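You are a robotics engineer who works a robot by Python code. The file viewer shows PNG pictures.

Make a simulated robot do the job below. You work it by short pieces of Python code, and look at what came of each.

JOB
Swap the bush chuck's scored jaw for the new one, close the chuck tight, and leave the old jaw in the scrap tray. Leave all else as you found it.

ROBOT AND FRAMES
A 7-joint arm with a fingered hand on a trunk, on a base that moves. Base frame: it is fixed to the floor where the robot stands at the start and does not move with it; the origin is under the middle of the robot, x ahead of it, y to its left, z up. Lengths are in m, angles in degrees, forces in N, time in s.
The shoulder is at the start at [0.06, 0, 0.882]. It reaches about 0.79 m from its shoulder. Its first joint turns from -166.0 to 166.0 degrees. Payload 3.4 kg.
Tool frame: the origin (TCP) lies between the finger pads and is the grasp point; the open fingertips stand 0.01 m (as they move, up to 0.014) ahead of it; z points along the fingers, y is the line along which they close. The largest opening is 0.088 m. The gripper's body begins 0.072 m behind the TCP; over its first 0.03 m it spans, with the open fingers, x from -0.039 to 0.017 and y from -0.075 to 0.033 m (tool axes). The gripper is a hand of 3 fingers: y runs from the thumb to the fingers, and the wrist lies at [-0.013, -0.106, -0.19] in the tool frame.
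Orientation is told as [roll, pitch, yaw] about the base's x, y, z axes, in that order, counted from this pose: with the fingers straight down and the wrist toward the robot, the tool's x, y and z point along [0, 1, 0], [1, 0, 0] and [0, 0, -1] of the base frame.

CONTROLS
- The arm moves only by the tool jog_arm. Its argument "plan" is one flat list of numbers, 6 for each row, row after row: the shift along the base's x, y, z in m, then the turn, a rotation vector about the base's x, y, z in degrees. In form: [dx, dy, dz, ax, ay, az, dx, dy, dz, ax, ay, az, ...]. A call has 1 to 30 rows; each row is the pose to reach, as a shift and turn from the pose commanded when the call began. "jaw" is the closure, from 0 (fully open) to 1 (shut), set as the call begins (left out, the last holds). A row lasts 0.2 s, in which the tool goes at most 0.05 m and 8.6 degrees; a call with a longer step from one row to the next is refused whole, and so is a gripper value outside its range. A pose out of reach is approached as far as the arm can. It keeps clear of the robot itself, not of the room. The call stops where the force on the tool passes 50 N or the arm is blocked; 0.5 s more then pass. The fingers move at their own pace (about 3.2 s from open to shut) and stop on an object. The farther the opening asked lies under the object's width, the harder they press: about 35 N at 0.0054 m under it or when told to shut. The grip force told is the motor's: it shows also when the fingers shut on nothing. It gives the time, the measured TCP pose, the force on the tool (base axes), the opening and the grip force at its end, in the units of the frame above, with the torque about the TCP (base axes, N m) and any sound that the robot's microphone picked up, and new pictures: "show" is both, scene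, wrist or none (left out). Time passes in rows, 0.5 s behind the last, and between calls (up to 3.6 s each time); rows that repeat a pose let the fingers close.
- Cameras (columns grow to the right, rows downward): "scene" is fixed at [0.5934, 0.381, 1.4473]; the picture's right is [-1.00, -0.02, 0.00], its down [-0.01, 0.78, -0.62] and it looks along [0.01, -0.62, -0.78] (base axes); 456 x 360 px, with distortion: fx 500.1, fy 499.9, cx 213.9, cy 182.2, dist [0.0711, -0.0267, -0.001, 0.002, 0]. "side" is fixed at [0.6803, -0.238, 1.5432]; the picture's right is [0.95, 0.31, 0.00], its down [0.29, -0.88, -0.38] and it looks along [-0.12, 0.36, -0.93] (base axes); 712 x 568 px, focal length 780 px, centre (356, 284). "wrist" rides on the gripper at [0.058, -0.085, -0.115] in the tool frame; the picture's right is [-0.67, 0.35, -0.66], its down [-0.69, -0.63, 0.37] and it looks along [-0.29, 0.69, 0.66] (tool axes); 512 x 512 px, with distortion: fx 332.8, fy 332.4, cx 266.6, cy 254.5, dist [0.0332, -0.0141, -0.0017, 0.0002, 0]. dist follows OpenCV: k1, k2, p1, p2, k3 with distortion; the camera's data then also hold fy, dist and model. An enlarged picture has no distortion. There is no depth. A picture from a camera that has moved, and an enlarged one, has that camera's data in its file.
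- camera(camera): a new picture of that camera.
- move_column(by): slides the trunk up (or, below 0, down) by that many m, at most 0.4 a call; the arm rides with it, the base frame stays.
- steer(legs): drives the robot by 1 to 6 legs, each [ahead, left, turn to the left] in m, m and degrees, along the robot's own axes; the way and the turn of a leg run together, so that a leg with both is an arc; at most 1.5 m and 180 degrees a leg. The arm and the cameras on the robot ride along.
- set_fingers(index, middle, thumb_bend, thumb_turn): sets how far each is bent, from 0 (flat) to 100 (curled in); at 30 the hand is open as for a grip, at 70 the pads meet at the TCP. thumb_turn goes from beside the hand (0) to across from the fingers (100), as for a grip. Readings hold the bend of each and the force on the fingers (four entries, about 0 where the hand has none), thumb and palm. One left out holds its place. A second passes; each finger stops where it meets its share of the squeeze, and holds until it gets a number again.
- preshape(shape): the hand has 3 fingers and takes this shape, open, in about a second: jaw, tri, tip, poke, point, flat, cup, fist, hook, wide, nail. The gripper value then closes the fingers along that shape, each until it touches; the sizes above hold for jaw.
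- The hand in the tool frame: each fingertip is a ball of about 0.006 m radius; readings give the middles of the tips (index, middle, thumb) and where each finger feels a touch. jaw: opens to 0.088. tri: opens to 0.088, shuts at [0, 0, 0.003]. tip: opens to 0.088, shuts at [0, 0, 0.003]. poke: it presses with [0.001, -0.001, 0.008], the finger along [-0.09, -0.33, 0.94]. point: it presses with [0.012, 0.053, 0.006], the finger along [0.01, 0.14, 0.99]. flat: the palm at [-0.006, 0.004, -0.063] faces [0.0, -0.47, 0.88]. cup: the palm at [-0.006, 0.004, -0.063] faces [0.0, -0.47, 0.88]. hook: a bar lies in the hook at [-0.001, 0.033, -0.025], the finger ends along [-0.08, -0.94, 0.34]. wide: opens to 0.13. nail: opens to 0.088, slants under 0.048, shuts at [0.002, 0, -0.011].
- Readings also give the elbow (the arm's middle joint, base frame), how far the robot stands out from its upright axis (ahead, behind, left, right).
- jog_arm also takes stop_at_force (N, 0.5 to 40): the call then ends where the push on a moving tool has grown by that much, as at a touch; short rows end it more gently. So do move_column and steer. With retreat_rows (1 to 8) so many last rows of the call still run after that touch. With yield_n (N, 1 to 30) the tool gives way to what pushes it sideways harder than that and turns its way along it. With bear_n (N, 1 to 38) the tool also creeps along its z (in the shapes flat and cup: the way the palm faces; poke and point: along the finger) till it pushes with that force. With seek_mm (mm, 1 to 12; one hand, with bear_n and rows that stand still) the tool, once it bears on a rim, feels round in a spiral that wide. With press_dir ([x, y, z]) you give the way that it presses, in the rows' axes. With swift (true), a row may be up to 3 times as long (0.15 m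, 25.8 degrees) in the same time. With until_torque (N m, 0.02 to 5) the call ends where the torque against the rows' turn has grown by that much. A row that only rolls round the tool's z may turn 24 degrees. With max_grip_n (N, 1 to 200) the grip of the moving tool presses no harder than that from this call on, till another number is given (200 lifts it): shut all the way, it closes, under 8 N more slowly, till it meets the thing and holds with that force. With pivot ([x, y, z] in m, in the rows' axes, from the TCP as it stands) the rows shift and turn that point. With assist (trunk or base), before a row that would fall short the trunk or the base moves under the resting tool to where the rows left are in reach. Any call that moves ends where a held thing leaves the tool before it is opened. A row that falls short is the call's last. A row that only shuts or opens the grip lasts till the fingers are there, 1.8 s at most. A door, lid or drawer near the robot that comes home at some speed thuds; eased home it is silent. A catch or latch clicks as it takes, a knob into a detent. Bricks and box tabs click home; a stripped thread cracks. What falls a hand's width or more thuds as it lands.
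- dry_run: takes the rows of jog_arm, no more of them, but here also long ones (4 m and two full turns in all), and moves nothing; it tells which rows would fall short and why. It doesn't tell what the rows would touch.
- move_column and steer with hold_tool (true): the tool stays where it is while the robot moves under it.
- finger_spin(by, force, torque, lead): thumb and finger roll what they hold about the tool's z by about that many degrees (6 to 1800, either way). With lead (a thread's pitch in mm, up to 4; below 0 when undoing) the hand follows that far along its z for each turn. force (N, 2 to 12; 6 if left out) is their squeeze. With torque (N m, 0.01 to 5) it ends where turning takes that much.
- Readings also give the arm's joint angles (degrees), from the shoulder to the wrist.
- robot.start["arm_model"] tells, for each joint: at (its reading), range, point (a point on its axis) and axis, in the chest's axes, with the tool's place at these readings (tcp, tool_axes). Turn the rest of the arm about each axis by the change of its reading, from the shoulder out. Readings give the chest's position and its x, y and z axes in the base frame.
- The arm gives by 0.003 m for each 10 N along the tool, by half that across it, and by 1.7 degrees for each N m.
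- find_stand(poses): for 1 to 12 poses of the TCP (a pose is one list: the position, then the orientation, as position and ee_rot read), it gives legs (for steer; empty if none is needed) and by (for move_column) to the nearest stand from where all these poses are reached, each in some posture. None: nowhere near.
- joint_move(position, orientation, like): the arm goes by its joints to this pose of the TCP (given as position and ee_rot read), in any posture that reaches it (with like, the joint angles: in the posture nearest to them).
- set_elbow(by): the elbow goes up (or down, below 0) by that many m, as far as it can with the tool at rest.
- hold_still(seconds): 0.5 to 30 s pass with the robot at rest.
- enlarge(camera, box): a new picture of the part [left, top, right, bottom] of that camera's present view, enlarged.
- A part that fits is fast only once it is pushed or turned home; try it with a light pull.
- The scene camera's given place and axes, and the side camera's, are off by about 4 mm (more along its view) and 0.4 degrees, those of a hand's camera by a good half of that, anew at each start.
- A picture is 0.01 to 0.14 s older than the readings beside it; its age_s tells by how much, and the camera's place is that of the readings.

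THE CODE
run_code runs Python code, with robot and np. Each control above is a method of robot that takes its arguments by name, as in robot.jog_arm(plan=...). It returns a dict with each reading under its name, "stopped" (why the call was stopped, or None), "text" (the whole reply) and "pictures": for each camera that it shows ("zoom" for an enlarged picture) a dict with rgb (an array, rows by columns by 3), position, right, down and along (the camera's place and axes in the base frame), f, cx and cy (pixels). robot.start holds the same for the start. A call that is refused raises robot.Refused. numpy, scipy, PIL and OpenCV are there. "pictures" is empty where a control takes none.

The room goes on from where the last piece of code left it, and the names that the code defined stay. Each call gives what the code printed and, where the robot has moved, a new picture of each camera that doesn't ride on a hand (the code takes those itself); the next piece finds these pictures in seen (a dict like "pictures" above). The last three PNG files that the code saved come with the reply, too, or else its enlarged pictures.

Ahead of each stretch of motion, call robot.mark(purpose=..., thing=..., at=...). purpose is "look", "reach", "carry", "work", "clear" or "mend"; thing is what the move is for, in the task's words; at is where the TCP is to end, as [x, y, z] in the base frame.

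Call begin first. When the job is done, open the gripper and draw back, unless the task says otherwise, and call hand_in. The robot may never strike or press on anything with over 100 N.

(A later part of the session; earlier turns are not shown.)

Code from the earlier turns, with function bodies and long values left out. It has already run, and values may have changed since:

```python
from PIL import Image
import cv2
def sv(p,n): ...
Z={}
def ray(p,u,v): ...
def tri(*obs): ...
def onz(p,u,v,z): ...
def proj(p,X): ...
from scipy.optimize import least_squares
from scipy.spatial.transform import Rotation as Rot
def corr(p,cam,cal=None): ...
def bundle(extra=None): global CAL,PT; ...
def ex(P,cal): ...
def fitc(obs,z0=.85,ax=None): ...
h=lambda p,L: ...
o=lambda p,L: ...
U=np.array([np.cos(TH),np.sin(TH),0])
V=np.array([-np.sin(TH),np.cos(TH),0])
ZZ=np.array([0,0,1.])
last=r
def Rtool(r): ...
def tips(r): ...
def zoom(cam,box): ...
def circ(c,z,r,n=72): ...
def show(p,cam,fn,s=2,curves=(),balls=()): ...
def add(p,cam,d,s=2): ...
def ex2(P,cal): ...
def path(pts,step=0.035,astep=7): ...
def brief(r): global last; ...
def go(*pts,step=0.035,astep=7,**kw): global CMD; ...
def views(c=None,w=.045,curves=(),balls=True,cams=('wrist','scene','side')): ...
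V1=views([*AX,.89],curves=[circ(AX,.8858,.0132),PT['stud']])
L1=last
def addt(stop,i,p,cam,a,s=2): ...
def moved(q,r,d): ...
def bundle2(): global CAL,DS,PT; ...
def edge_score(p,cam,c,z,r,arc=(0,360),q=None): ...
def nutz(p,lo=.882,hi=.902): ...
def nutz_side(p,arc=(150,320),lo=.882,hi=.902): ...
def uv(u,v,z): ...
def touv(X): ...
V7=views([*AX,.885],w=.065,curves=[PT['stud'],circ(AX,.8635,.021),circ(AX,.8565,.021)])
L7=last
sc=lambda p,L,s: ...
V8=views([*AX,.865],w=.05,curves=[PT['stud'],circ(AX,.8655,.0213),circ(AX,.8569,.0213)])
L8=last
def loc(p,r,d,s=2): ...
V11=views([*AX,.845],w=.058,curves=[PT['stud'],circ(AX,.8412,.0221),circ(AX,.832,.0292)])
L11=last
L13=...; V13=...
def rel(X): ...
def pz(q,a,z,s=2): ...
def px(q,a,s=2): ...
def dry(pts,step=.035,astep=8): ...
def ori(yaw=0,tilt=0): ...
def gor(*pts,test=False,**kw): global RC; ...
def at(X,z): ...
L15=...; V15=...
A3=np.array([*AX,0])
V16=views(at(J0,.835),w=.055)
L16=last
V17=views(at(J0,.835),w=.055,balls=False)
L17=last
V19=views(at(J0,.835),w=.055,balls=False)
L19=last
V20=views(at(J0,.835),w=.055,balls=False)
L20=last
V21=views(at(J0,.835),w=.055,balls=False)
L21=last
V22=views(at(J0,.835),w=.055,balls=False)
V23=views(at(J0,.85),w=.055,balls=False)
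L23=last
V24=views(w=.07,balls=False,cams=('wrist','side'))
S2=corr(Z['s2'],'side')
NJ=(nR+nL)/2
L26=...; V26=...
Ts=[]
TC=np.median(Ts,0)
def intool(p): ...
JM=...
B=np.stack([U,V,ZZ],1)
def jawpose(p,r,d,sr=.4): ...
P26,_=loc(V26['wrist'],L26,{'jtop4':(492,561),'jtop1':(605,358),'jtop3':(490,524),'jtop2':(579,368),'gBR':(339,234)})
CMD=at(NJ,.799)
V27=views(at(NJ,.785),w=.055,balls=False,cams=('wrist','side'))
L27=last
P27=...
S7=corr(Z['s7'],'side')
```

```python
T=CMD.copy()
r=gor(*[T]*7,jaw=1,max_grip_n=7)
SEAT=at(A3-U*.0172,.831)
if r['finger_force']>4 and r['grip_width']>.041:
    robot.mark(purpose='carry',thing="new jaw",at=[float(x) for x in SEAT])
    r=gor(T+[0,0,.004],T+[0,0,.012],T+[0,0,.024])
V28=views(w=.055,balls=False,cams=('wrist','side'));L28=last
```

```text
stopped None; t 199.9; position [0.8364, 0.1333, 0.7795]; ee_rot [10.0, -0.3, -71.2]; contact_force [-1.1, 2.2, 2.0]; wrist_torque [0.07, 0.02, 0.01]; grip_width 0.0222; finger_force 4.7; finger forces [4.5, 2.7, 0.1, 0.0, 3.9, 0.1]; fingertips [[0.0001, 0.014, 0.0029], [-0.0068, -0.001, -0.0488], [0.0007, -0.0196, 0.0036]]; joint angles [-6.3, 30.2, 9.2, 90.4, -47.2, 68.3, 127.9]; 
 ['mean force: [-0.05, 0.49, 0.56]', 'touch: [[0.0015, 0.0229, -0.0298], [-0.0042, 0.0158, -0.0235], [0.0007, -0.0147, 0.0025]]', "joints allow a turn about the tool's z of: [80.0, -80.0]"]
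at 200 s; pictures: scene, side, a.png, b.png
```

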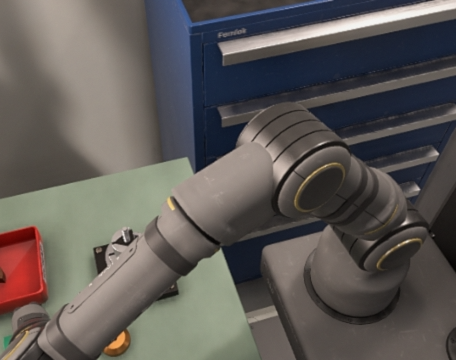

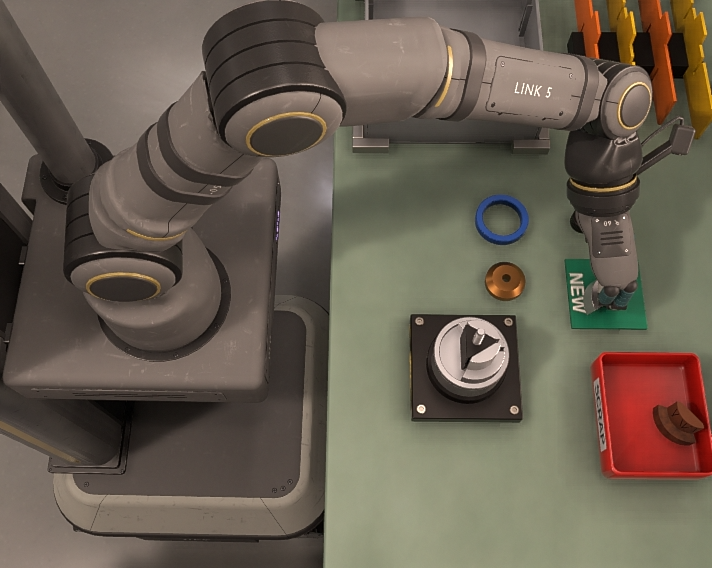

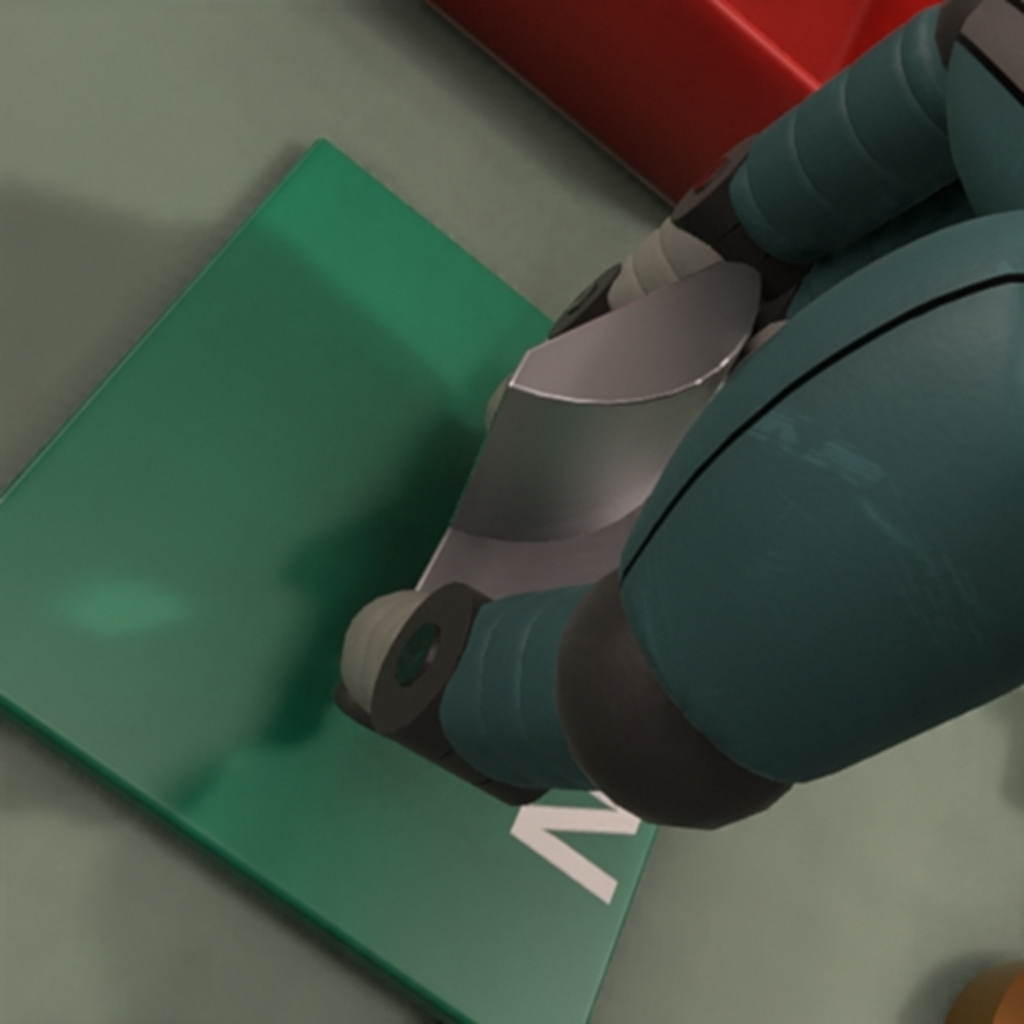

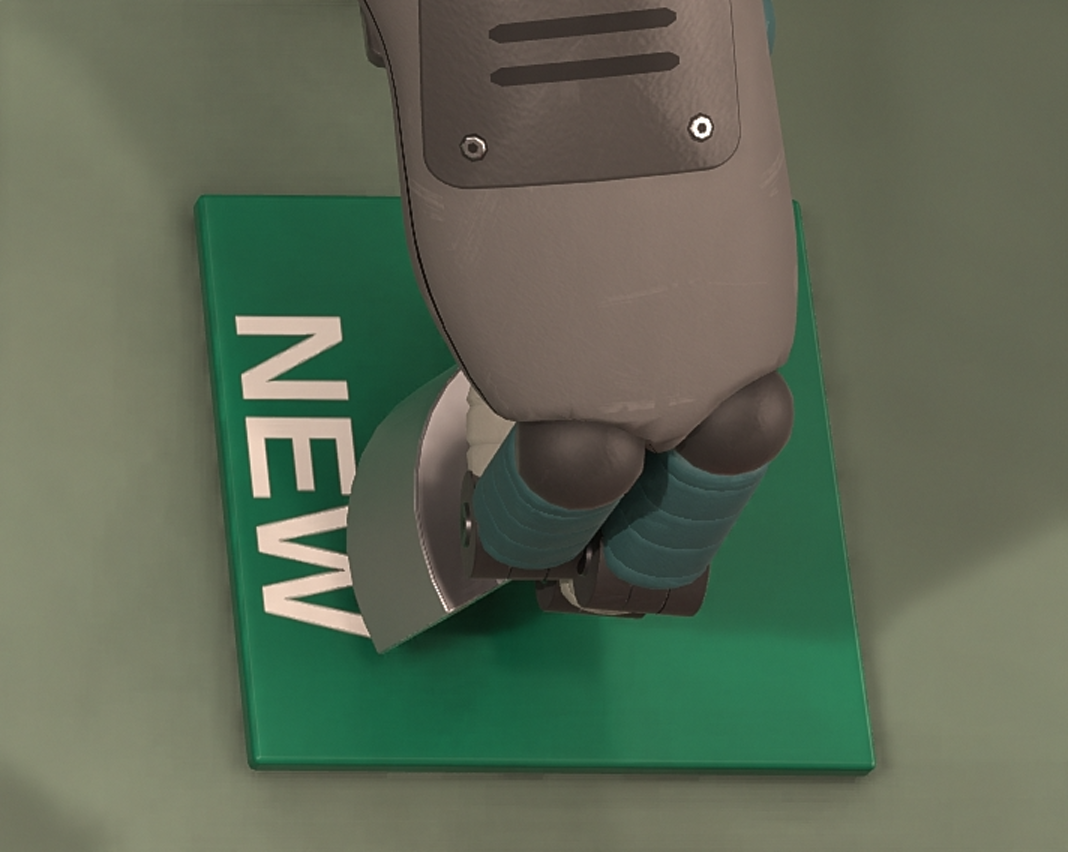

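```python
JM['BR']=[0,-24.25,-16];JM['MR']=[4.43,-16.55,0];JM['MIR']=[6.7,-12.83,0]
P28,W28=loc(V28['wrist'],L28,{'gBR':(322,139)})
def jawfit(obs,x0,sr=None):
    def f(x):
        res=[]
        for k,(q,u,v) in obs:
            X=NJ+B@(x[:3]+Rot.from_rotvec(x[3:],degrees=True).apply(JM[k]))/1000
            res+=list((proj(q,X)[0]-[u,v])/q['f']*np.linalg.norm(X-q['position'])/.0003)
        if sr: res+=[x[3]/sr,x[4]/sr]
        return res
    s=least_squares(f,x0);R=Rot.from_rotvec(s.x[3:],degrees=True)
    print(np.round(s.x,2),'cost',round(s.cost,1),'up',R.apply([0,0,1]),'ypr',R.as_euler('ZYX',degrees=True));return s.x
def jawcurves(x,O=None):
    R=Rot.from_rotvec(x[3:],degrees=True);a=np.radians(np.linspace(-55,55,25));C=[]
    for rr,z in [(29.6,0),(29.6,-16),(20.6,0),(20.6,26.05)]:
        C.append(np.stack([16.9-rr*np.cos(a),rr*np.sin(a),z+0*a],1))
    for p,q in [('TL','IL'),('IL','IR'),('IR','TR'),('BL','BIL'),('BIL','BIR'),('BIR','BR'),('FL','BL'),('FR','BR'),('IL','BIL'),('IR','BIR')]: C.append(np.linspace(JM[p],JM[q],10))
    return [(NJ if O is None else O)+(x[:3]+R.apply(c))@B.T/1000 for c in C]
S28=corr(V28['side'],'side')
x=jawfit([('TL',px(W28,(511,383))),('IL',px(W28,(528,353))),('IR',px(W28,(722,262))),('ML',px(W28,(449,528))),('FR',px(S28,(450,611),1.5)),('BR',px(S28,(381,654),1.5))],np.array([-5,0,0,0,15,-35.]))
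R=Rot.from_rotvec(x[3:],degrees=True)
for k in JM: print(k,x[:3]+R.apply(JM[k]))
print('com',x[:3]+R.apply([-.8,0,0]))
print('tips',[touv(t+P28-L28['position']-NJ)*1000 for t in tips(L28)])
V29=views(w=.055,balls=True,cams=('wrist','side'),curves=jawcurves(x))
```

```text
true TCP [0.8375 0.134  0.7793] uv rel axis [0.1526 0.0859 0.7793] d [ 0.0011  0.0007 -0.0002] [ 0.0019 -0.0007  0.0073]
[ -6.58  -6.2    2.97  -4.92  16.07 -28.88] cost 0.4 up [0.2858 0.0124 0.9582] ypr [-30.1844  14.1072  -8.8825]
TR [ -3.109  -22.4862  29.3263]
IR [  0.521  -20.3456  28.2159]
IL [12.433   2.0547 24.3733]
TL [12.2568  6.409  24.3695]
FL [ 4.6725 14.9681 -0.6652]
FR [-17.8423 -27.3708   6.5977]
ML [ 4.8118  6.0861 -0.5919]
MIL [ 4.988   1.7318 -0.5881]
BIL [  0.4152   1.5335 -15.9195]
BIR [-11.4967 -20.8669 -12.0768]
BL [  0.0997  14.7698 -15.9966]
BR [-22.4151 -27.5691  -8.7336]
MR [-10.554  -22.8091   4.3649]
MIR [ -6.924  -20.6685   3.2545]
com [-7.2556 -5.8112  3.1612]
tips [array([  0.4127, -13.6053,  -3.09  ]), array([-15.6762,   1.3212,  46.5472]), array([ 0.4214, 19.9988, -3.8511])]
at 200 s; pictures: a.png, b.png
```

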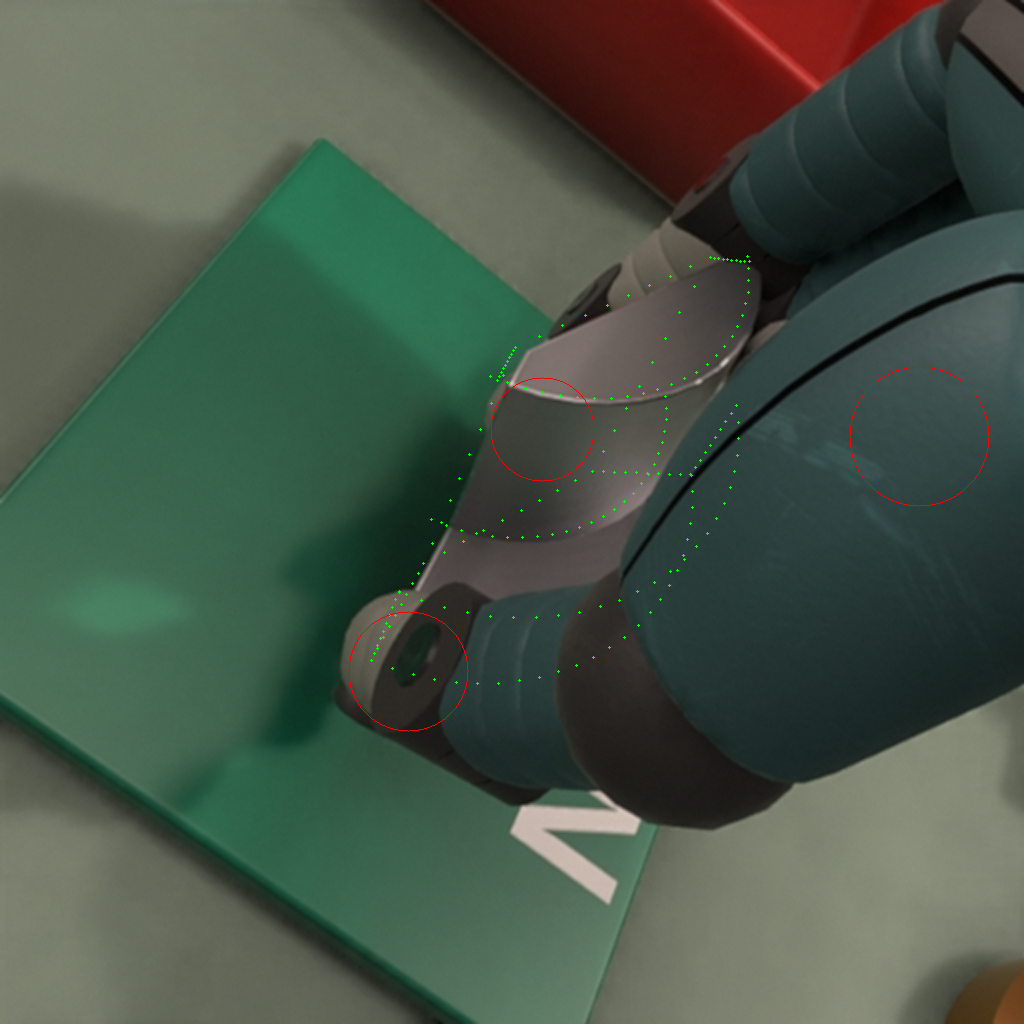

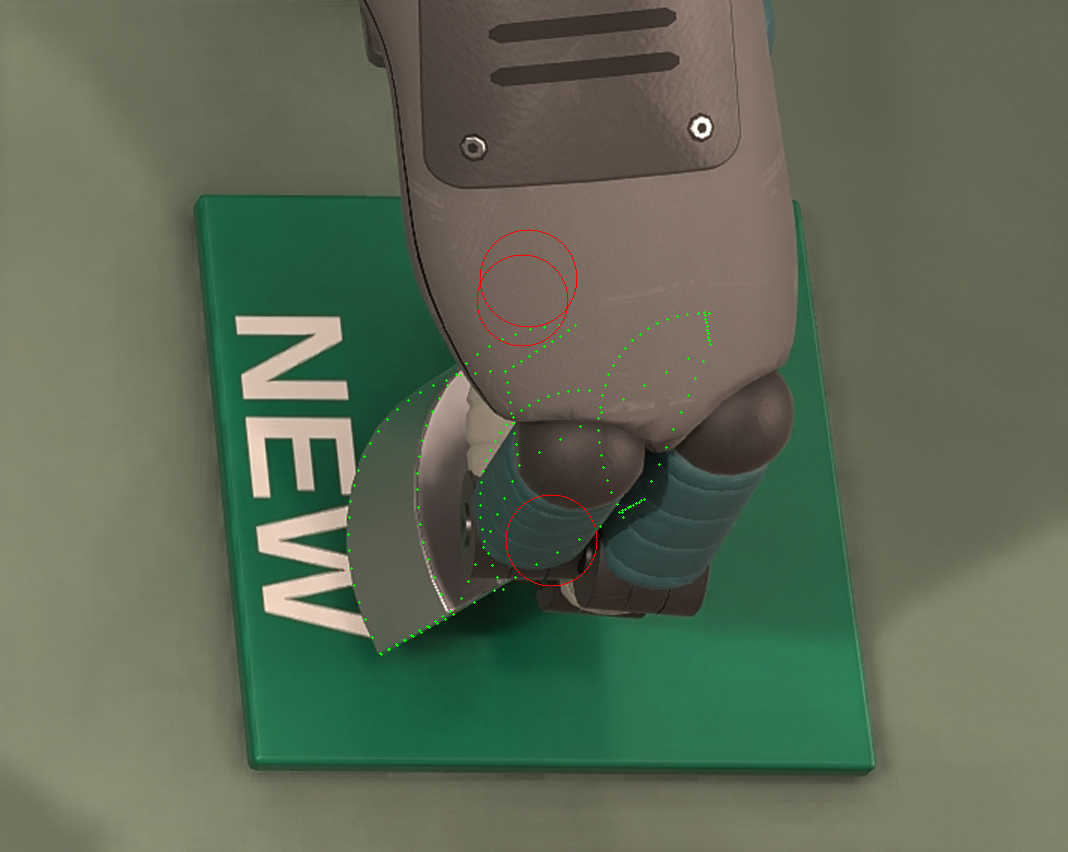

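```python
def warp(p,ref):
    K=lambda q:np.array([[q['f'],0,q['cx']],[0,q['f'],q['cy']],[0,0,1]])
    return cv2.warpPerspective(np.ascontiguousarray(p['rgb']),K(ref)@np.linalg.inv(K(p)),(512,512),flags=cv2.INTER_CUBIC)
ref=V23['wrist']
ims=[warp(v['wrist'],ref)[90:460,130:430] for v in (V21,V22,V23,V24,V27,V20)]
im=np.vstack([np.hstack(ims[:3]),np.hstack(ims[3:])]);im=(255*(im/255.)**.65).astype('uint8')
Image.fromarray(im).resize((1800,1480),Image.LANCZOS).save('a.png')
```

```text
at 200 s; pictures: a.png
```

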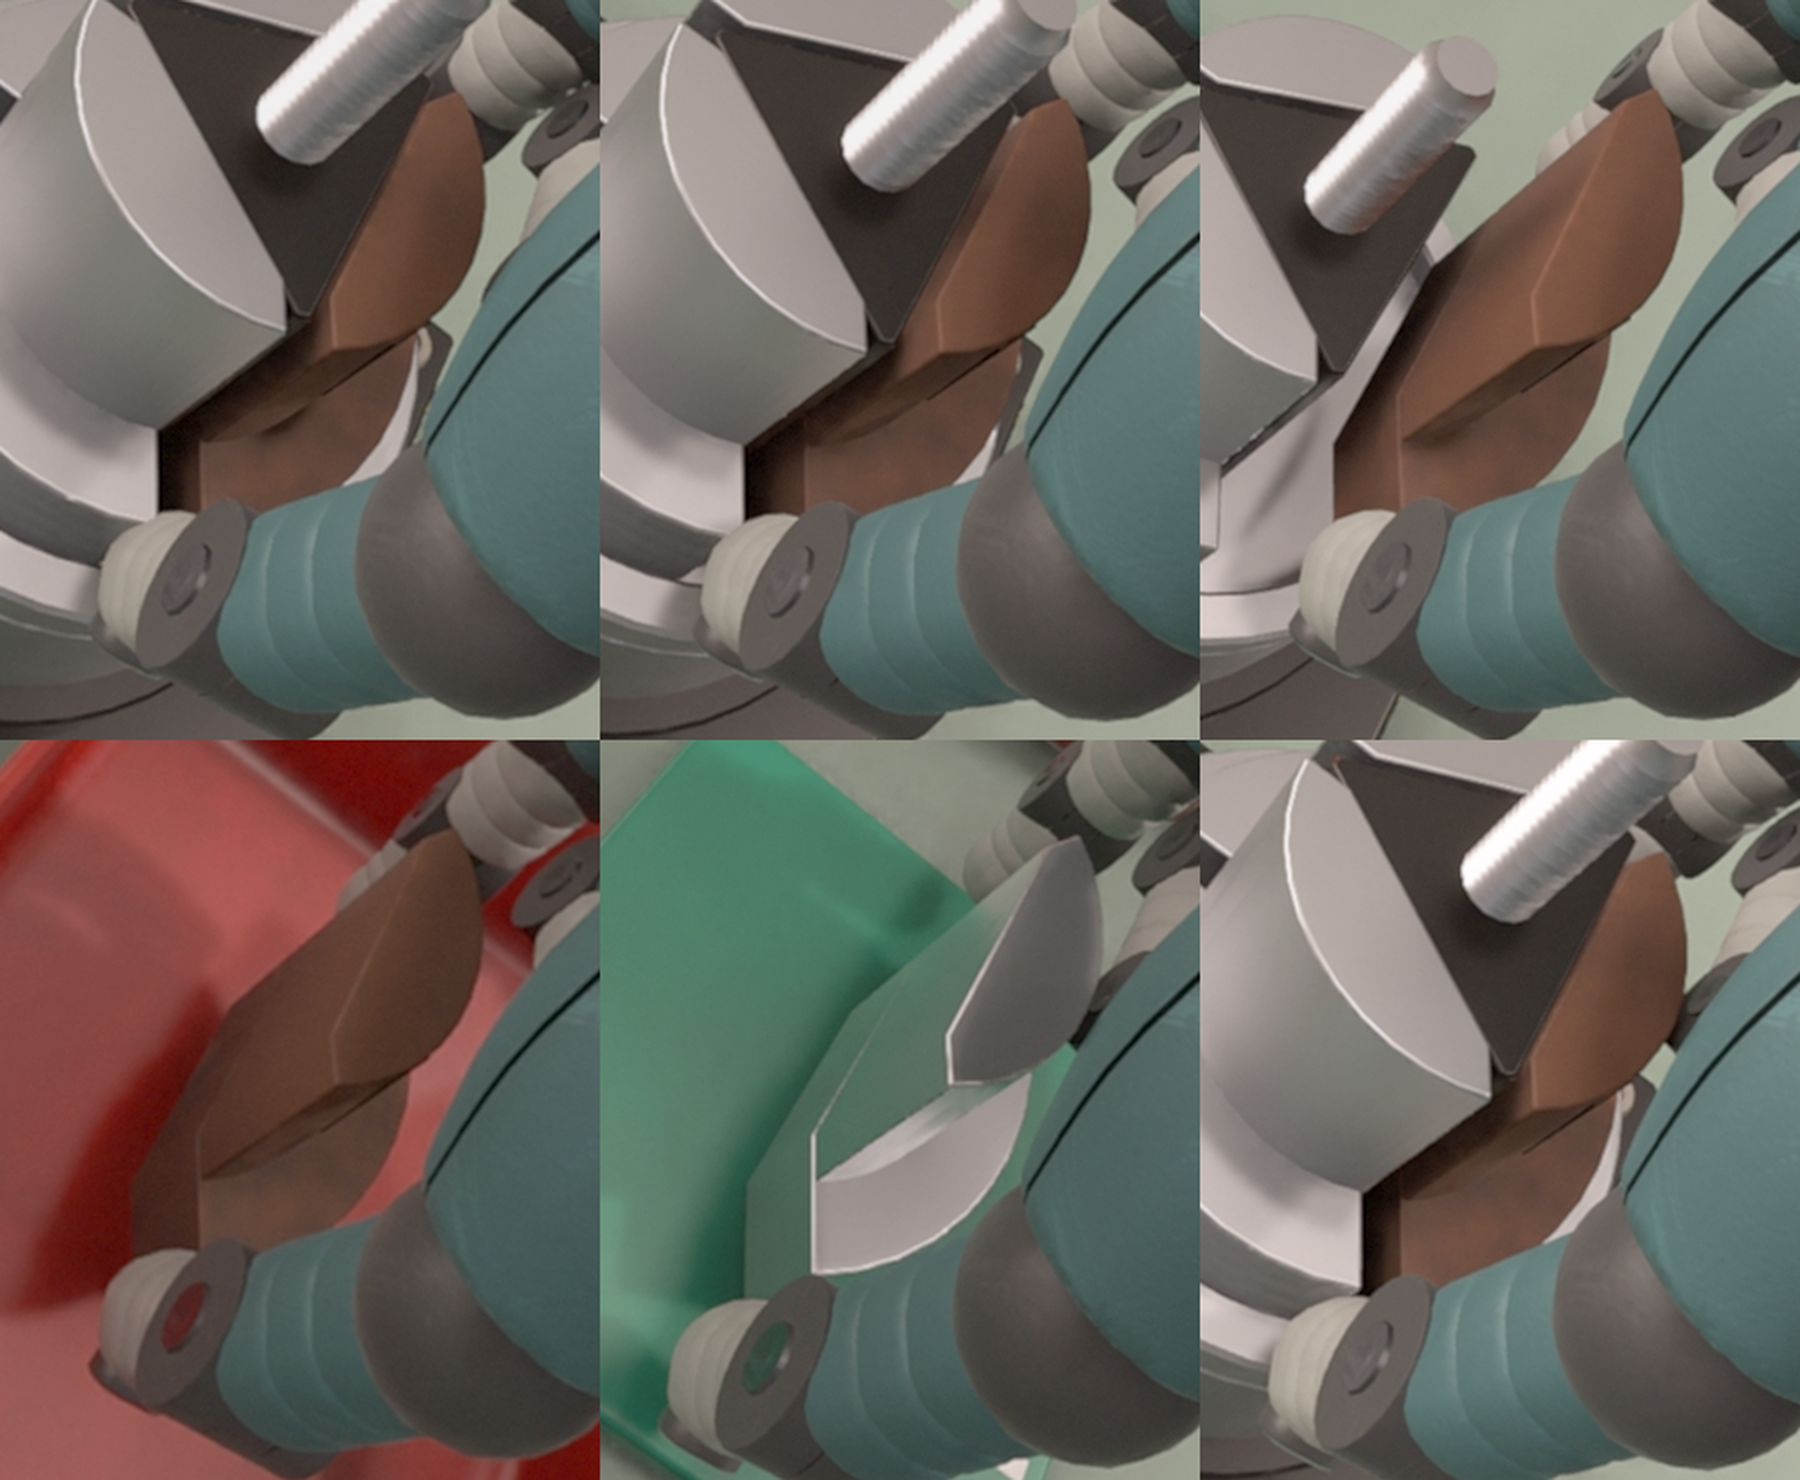

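```python
robot.mark(purpose='mend',thing="new jaw",at=[float(x) for x in T+[0,0,.018]-U*.01])
r=gor(T,T,T+[0,0,.001]-U*.001,T+[0,0,.002]-U*.002,T+[0,0,.003]-U*.004,T+[0,0,.004]-U*.006,T+[0,0,.006]-U*.008,T+[0,0,.009]-U*.010,T+[0,0,.013]-U*.011,T+[0,0,.018]-U*.011-V*.002,jaw=0.27)
V30=views(at(NJ-U*.01,.785),w=.06,balls=False,cams=('wrist','side'));L30=last
```

```text
stopped None; t 203.7; position [0.8272, 0.1297, 0.7982]; ee_rot [10.0, -0.4, -71.2]; contact_force [-0.5, 0.4, 0.0]; wrist_torque [0.0, 0.04, -0.03]; grip_width 0.0651; finger_force 0.0; finger forces [0.1, 0.0, 0.0, 0.0, 0.1, 0.0]; fingertips [[-0.0001, 0.0375, 0.0026], [-0.0072, -0.003, -0.0401], [0.0008, -0.0392, 0.0031]]; joint angles [-6.2, 26.9, 9.4, 91.9, -46.2, 69.6, 126.5]; 
 ["joints allow a turn about the tool's z of: [80.0, -80.0]"]
at 204 s; pictures: scene, side, a.png, b.png
```

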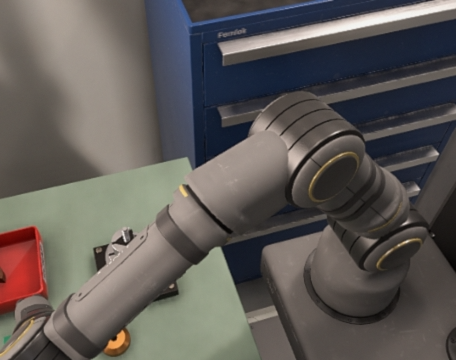

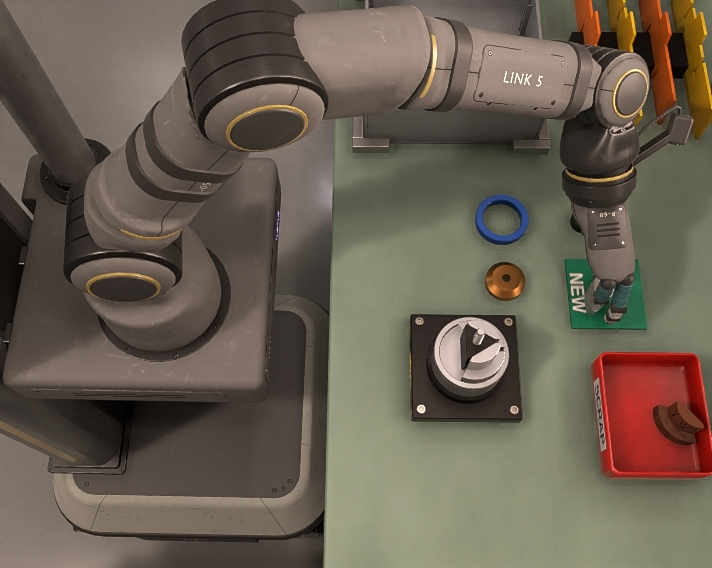

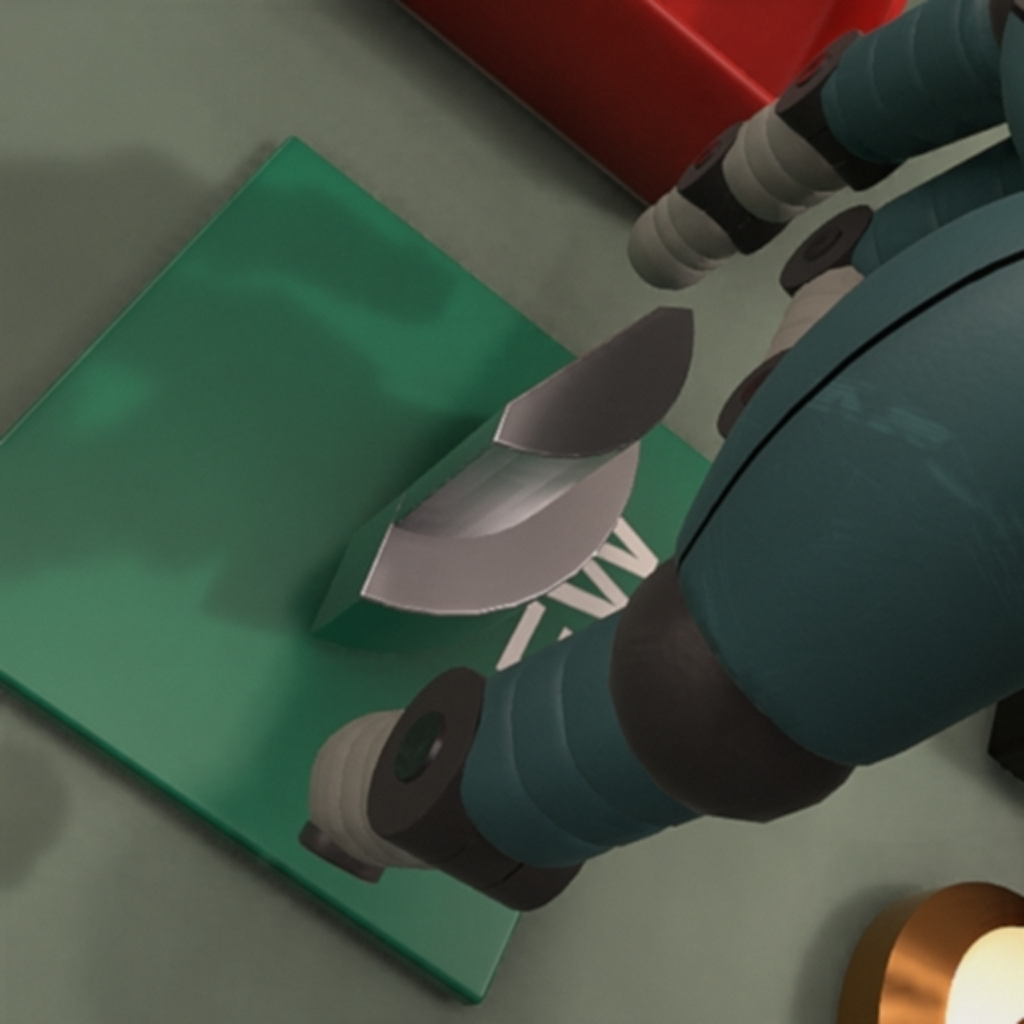

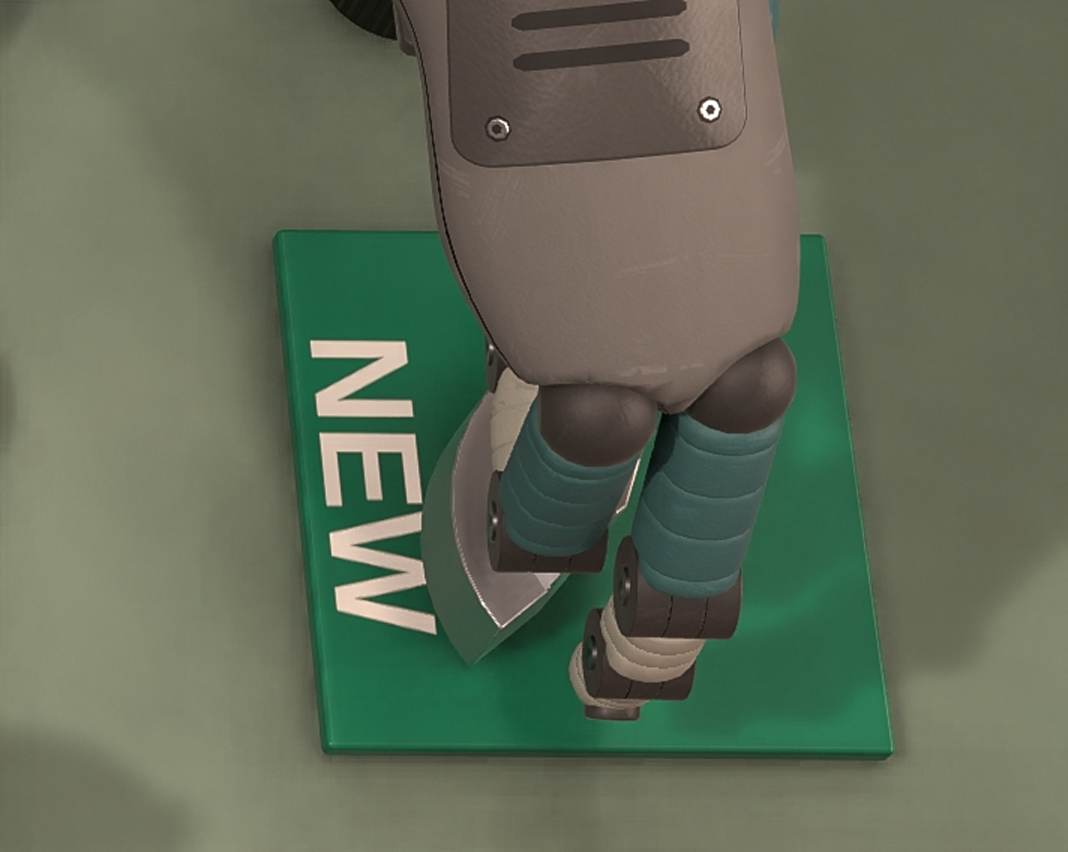

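```python
PT['gTL']=onz(S2,129,79,PT['gBL'][2])
P30,W30=loc(V30['wrist'],L30,{'gBR':(293,136),'gTL':(480,1000)})
S30=corr(V30['side'],'side')
x=jawfit([('TL',px(W30,(496,440))),('IL',px(W30,(507,406))),('IR',px(W30,(662,307))),('TR',px(W30,(691,309))),('ML',px(W30,(392,525))),('FL',px(W30,(363,595))),('BL',px(W30,(312,632))),('FR',px(S30,(500,628),1.5)),('BR',px(S30,(471,665),1.5)),('MR',px(S30,(549,590),1.5))],np.array([-8,-5,0,0,0,-25.]),sr=.2)
XJ=x;print(touv(P30-NJ)*1000,touv(CMD-NJ)*1000)
print(robot.dry_run(plan=path([[0,0,-.018,0,0,x[5]-1.2]]))['text'])
```

```text
true TCP [0.8279 0.1312 0.7974] uv rel axis [0.1426 0.0862 0.7974] d [ 0.0007  0.0015 -0.0008] [0.0383 0.0615 0.1465]
[ -8.14  -4.97   0.42  -0.05  -0.02 -20.75] cost 2.3 up [-0.0002  0.001   1.    ] ypr [-20.7525  -0.029   -0.0473]
[-10.5499   0.6649  17.8008] [-11.      -2.      17.5989]
every row is in reach
fingertips at the last pose, as now bent (base frame): [[0.826, 0.091, 0.777], [0.814, 0.132, 0.818], [0.832, 0.167, 0.777]]
at 204 s; pictures: scene, side
```

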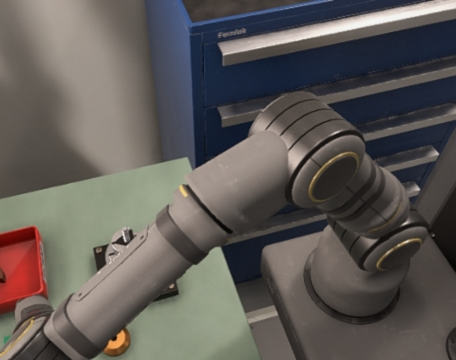

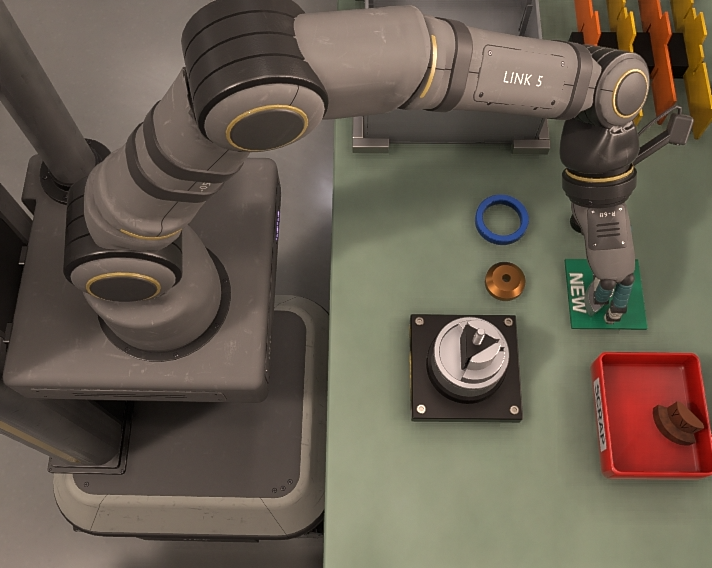

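```python
RJ=Rot.from_rotvec(ZZ*XJ[5],degrees=True);UJ,VJ=RJ.apply(U),RJ.apply(V)
NJ2=NJ+B@np.array([XJ[0],XJ[1],0])/1000
CMD=P30*.7+CMD*.3
T=NJ2-UJ*.0008+[0,0,-.0002]
robot.mark(purpose='reach',thing="new jaw",at=[float(x) for x in T])
r=gor((T+[0,0,.012]-UJ*.001,RJ*ori(-90,-10)),T+[0,0,.006],T,astep=5,jaw=0.36)
V31=views(at(NJ2,.785),w=.055,balls=False,cams=('wrist','side'));L31=last
```

```text
stopped None; t 205.8; position [0.831, 0.1238, 0.7784]; ee_rot [10.1, -0.3, -93.2]; contact_force [0.4, 0.6, -0.6]; wrist_torque [0.01, 0.0, 0.04]; grip_width 0.0546; finger_force 0.1; finger forces [0.1, 0.0, 0.0, 0.0, 0.0, 0.0]; fingertips [[-0.0003, 0.0339, 0.0033], [-0.0072, -0.003, -0.0401], [-0.0002, -0.0353, 0.0017]]; joint angles [-7.1, 37.6, 8.5, 78.8, -40.7, 83.3, 140.4]; 
 ["joints allow a turn about the tool's z of: [60.0, -110.0]"]
at 206 s; pictures: scene, side, a.png, b.png
```

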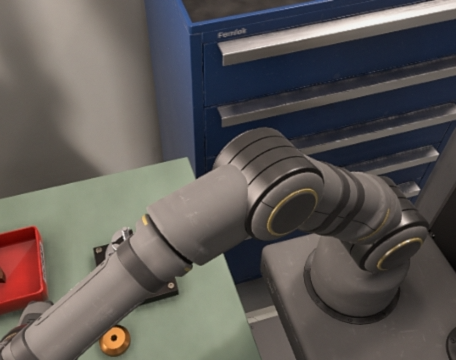

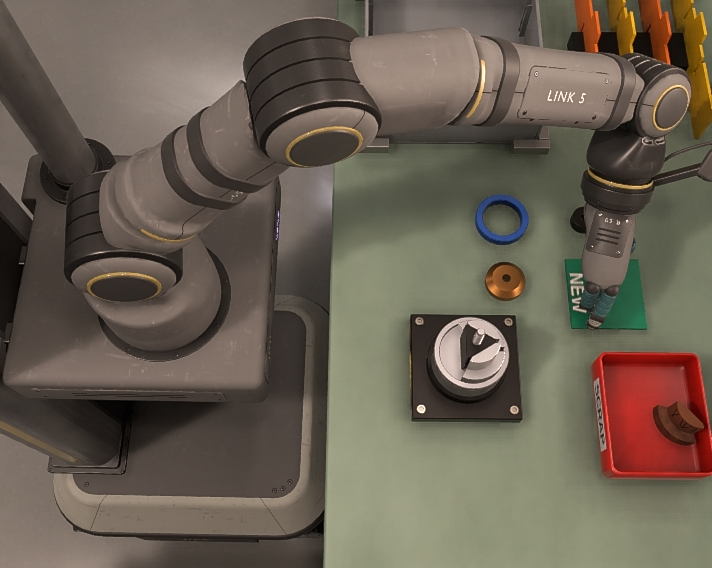

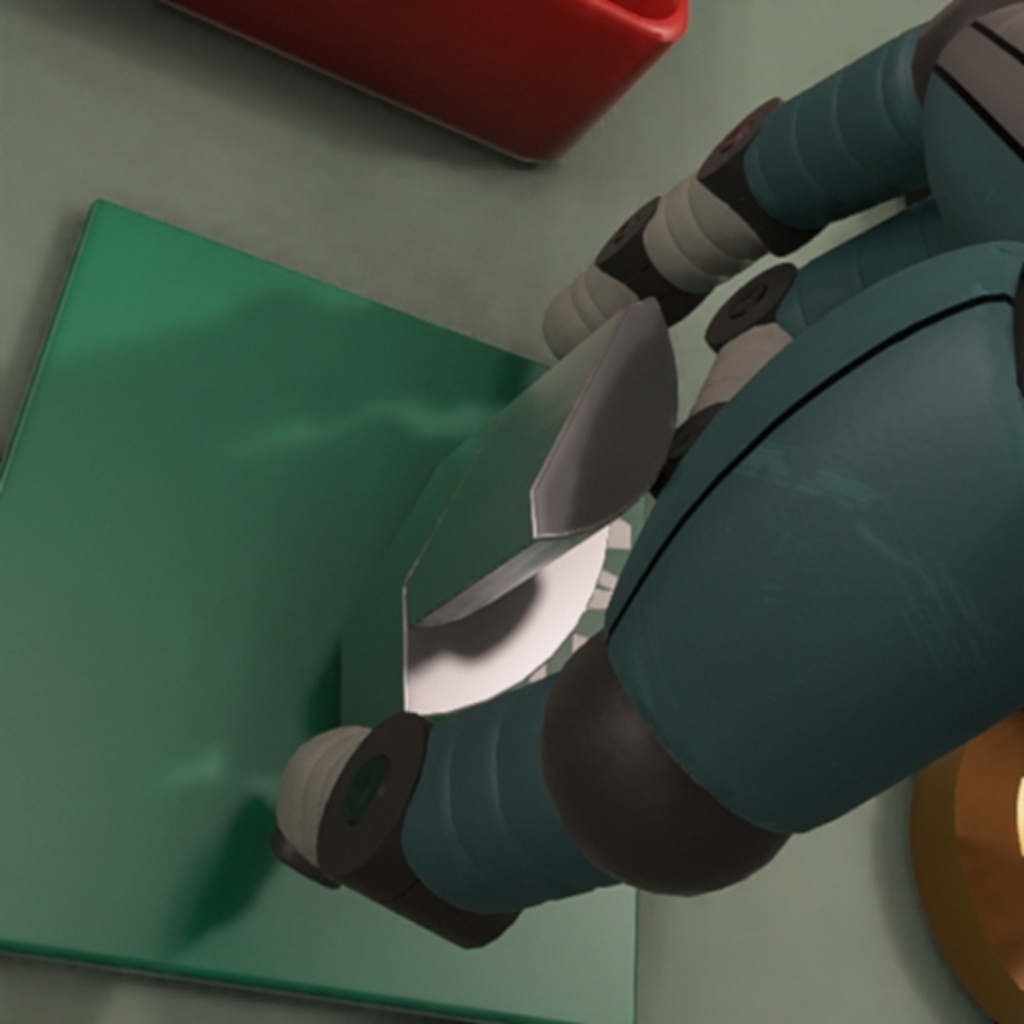

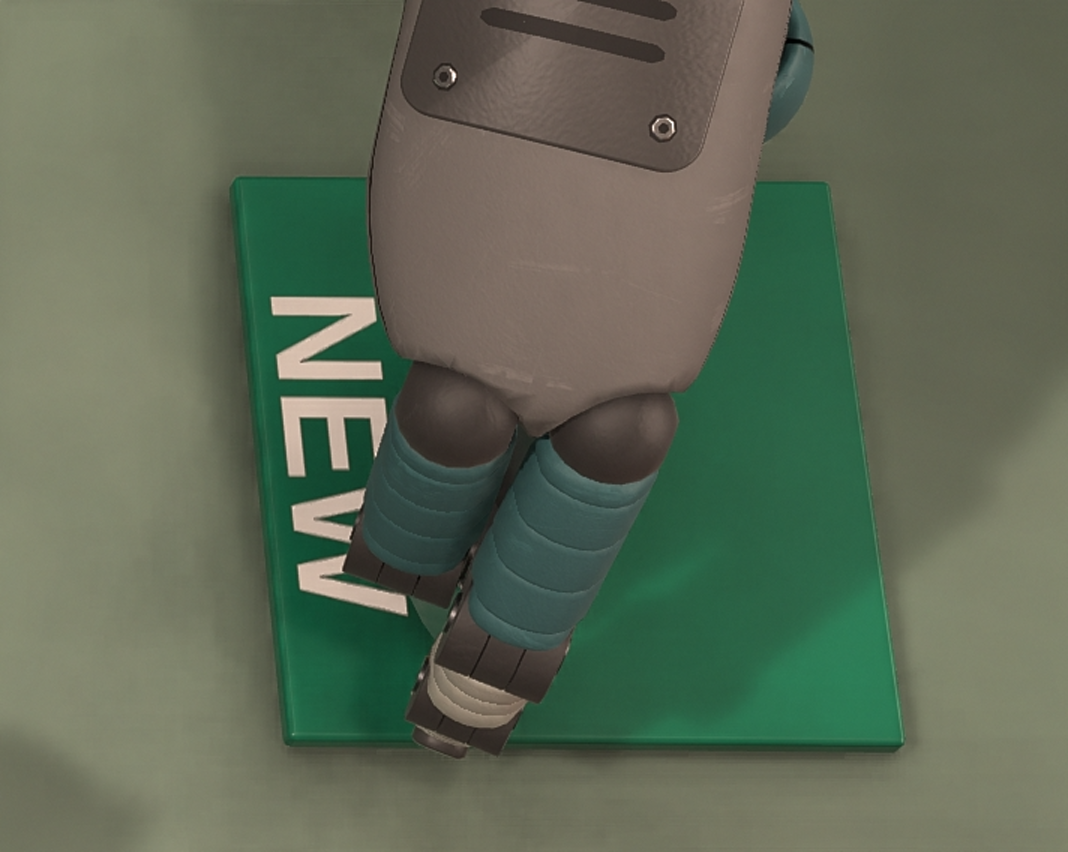

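```python
def unyaw(L,a): 
    L=dict(L);e=list(L['ee_rot']);e[2]-=a;L['ee_rot']=e;return L
x=jawpose(V31['wrist'],unyaw(L31,XJ[5]),{'TL':(535,538),'TR':(654,296),'IL':(532,489),'IR':(623,310),'ML':(407,626),'MIL':(404,585),'BIL':(342,630),'BIR':(441,462),'FL':(405,712)})
P31,W31=loc(V31['wrist'],L31,{'gBR':(98,199)});print(touv(RJ.inv().apply(NJ2-P31))*1000)
ims=[warp(v['wrist'],ref)[90:460,130:430] for v in (V24,V27,V31)]
im=np.hstack(ims);im=(255*(im/255.)**.65).astype('uint8')
Image.fromarray(im).resize((1800,740),Image.LANCZOS).save('a.png')
```

```text
jaw - TCP (u,v,z mm; deg) [-0.19  1.03  0.94 -0.42  0.13 -0.37] cost 10.6
true TCP [0.8324 0.125  0.7777] uv rel axis [0.145  0.079  0.7777] d [ 0.0014  0.0012 -0.0007] [0.0033 0.0023 0.0104]
[-0.6001  1.5171  1.9148]
at 206 s; pictures: a.png
```

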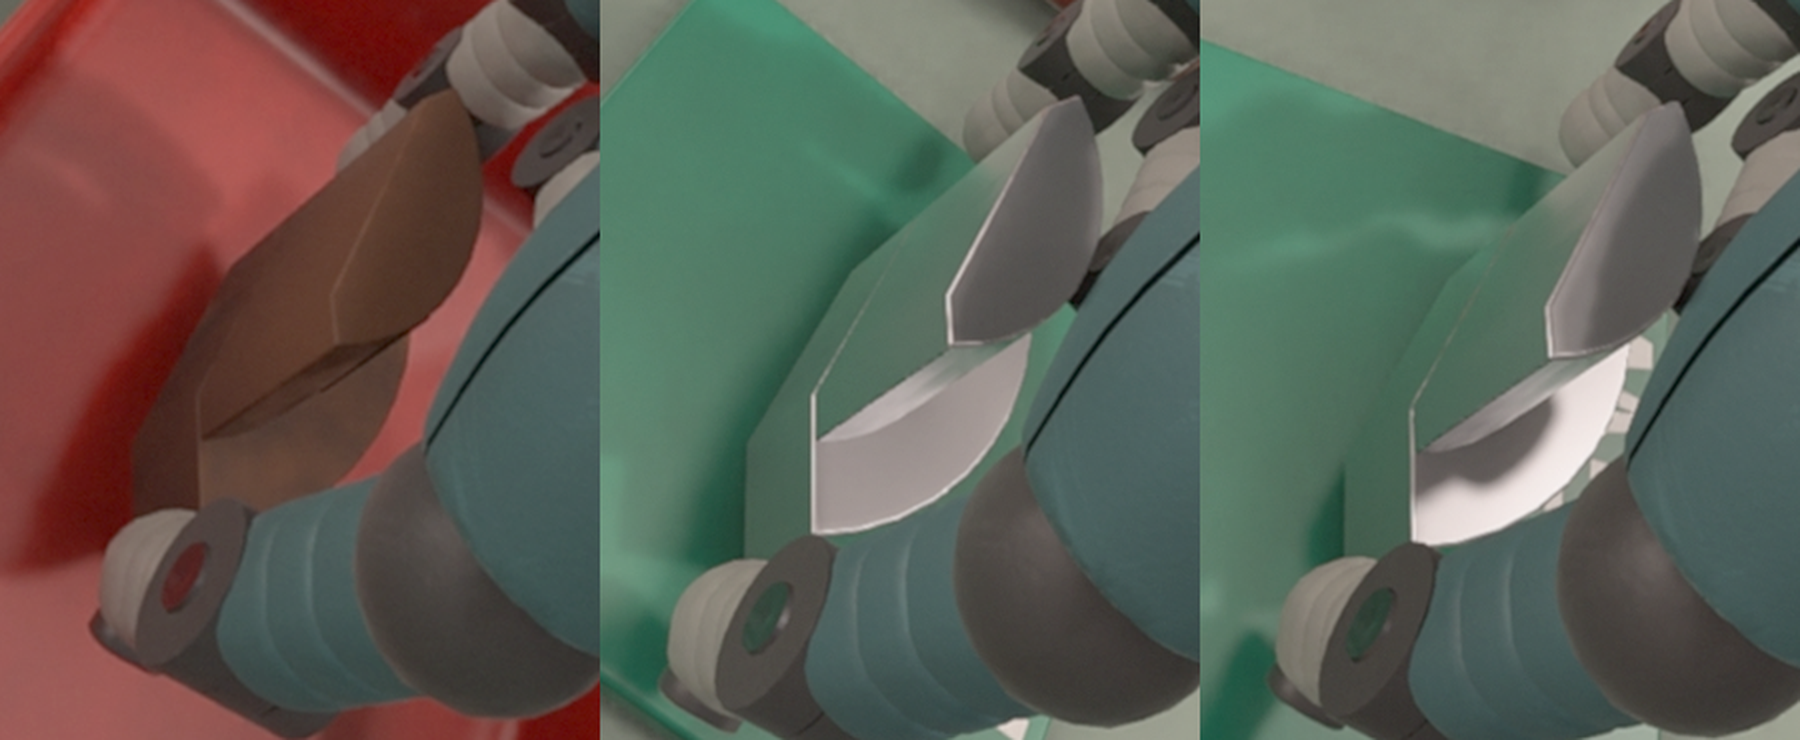

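```python
T=CMD-UJ*.0013+VJ*.0007+[0,0,.001]
r=gor(T,jaw=0.41)
V32=views(at(NJ2,.785),w=.055,balls=False,cams=('wrist','side'));L32=last
ims=[warp(v['wrist'],ref)[90:460,130:430] for v in (V24,V31,V32)]
im=np.hstack(ims);im=(255*(im/255.)**.65).astype('uint8')
Image.fromarray(im).resize((1800,740),Image.LANCZOS).save('c.png')
```

```text
stopped None; t 206.3; position [0.8299, 0.125, 0.7811]; ee_rot [10.1, -0.2, -93.2]; contact_force [-0.2, -0.5, 1.1]; wrist_torque [0.03, 0.02, 0.0]; grip_width 0.0498; finger_force 0.1; finger forces [0.0, 0.0, 0.0, 0.1, 0.0, 0.0]; fingertips [[0.0005, 0.0313, 0.0034], [-0.0072, -0.003, -0.0401], [0.0006, -0.0323, 0.002]]; joint angles [-7.2, 37.2, 8.6, 79.0, -40.6, 83.4, 140.5]; 
 ["joints allow a turn about the tool's z of: [60.0, -100.0]"]
at 206 s; pictures: scene, side, a.png, b.png, c.png
```

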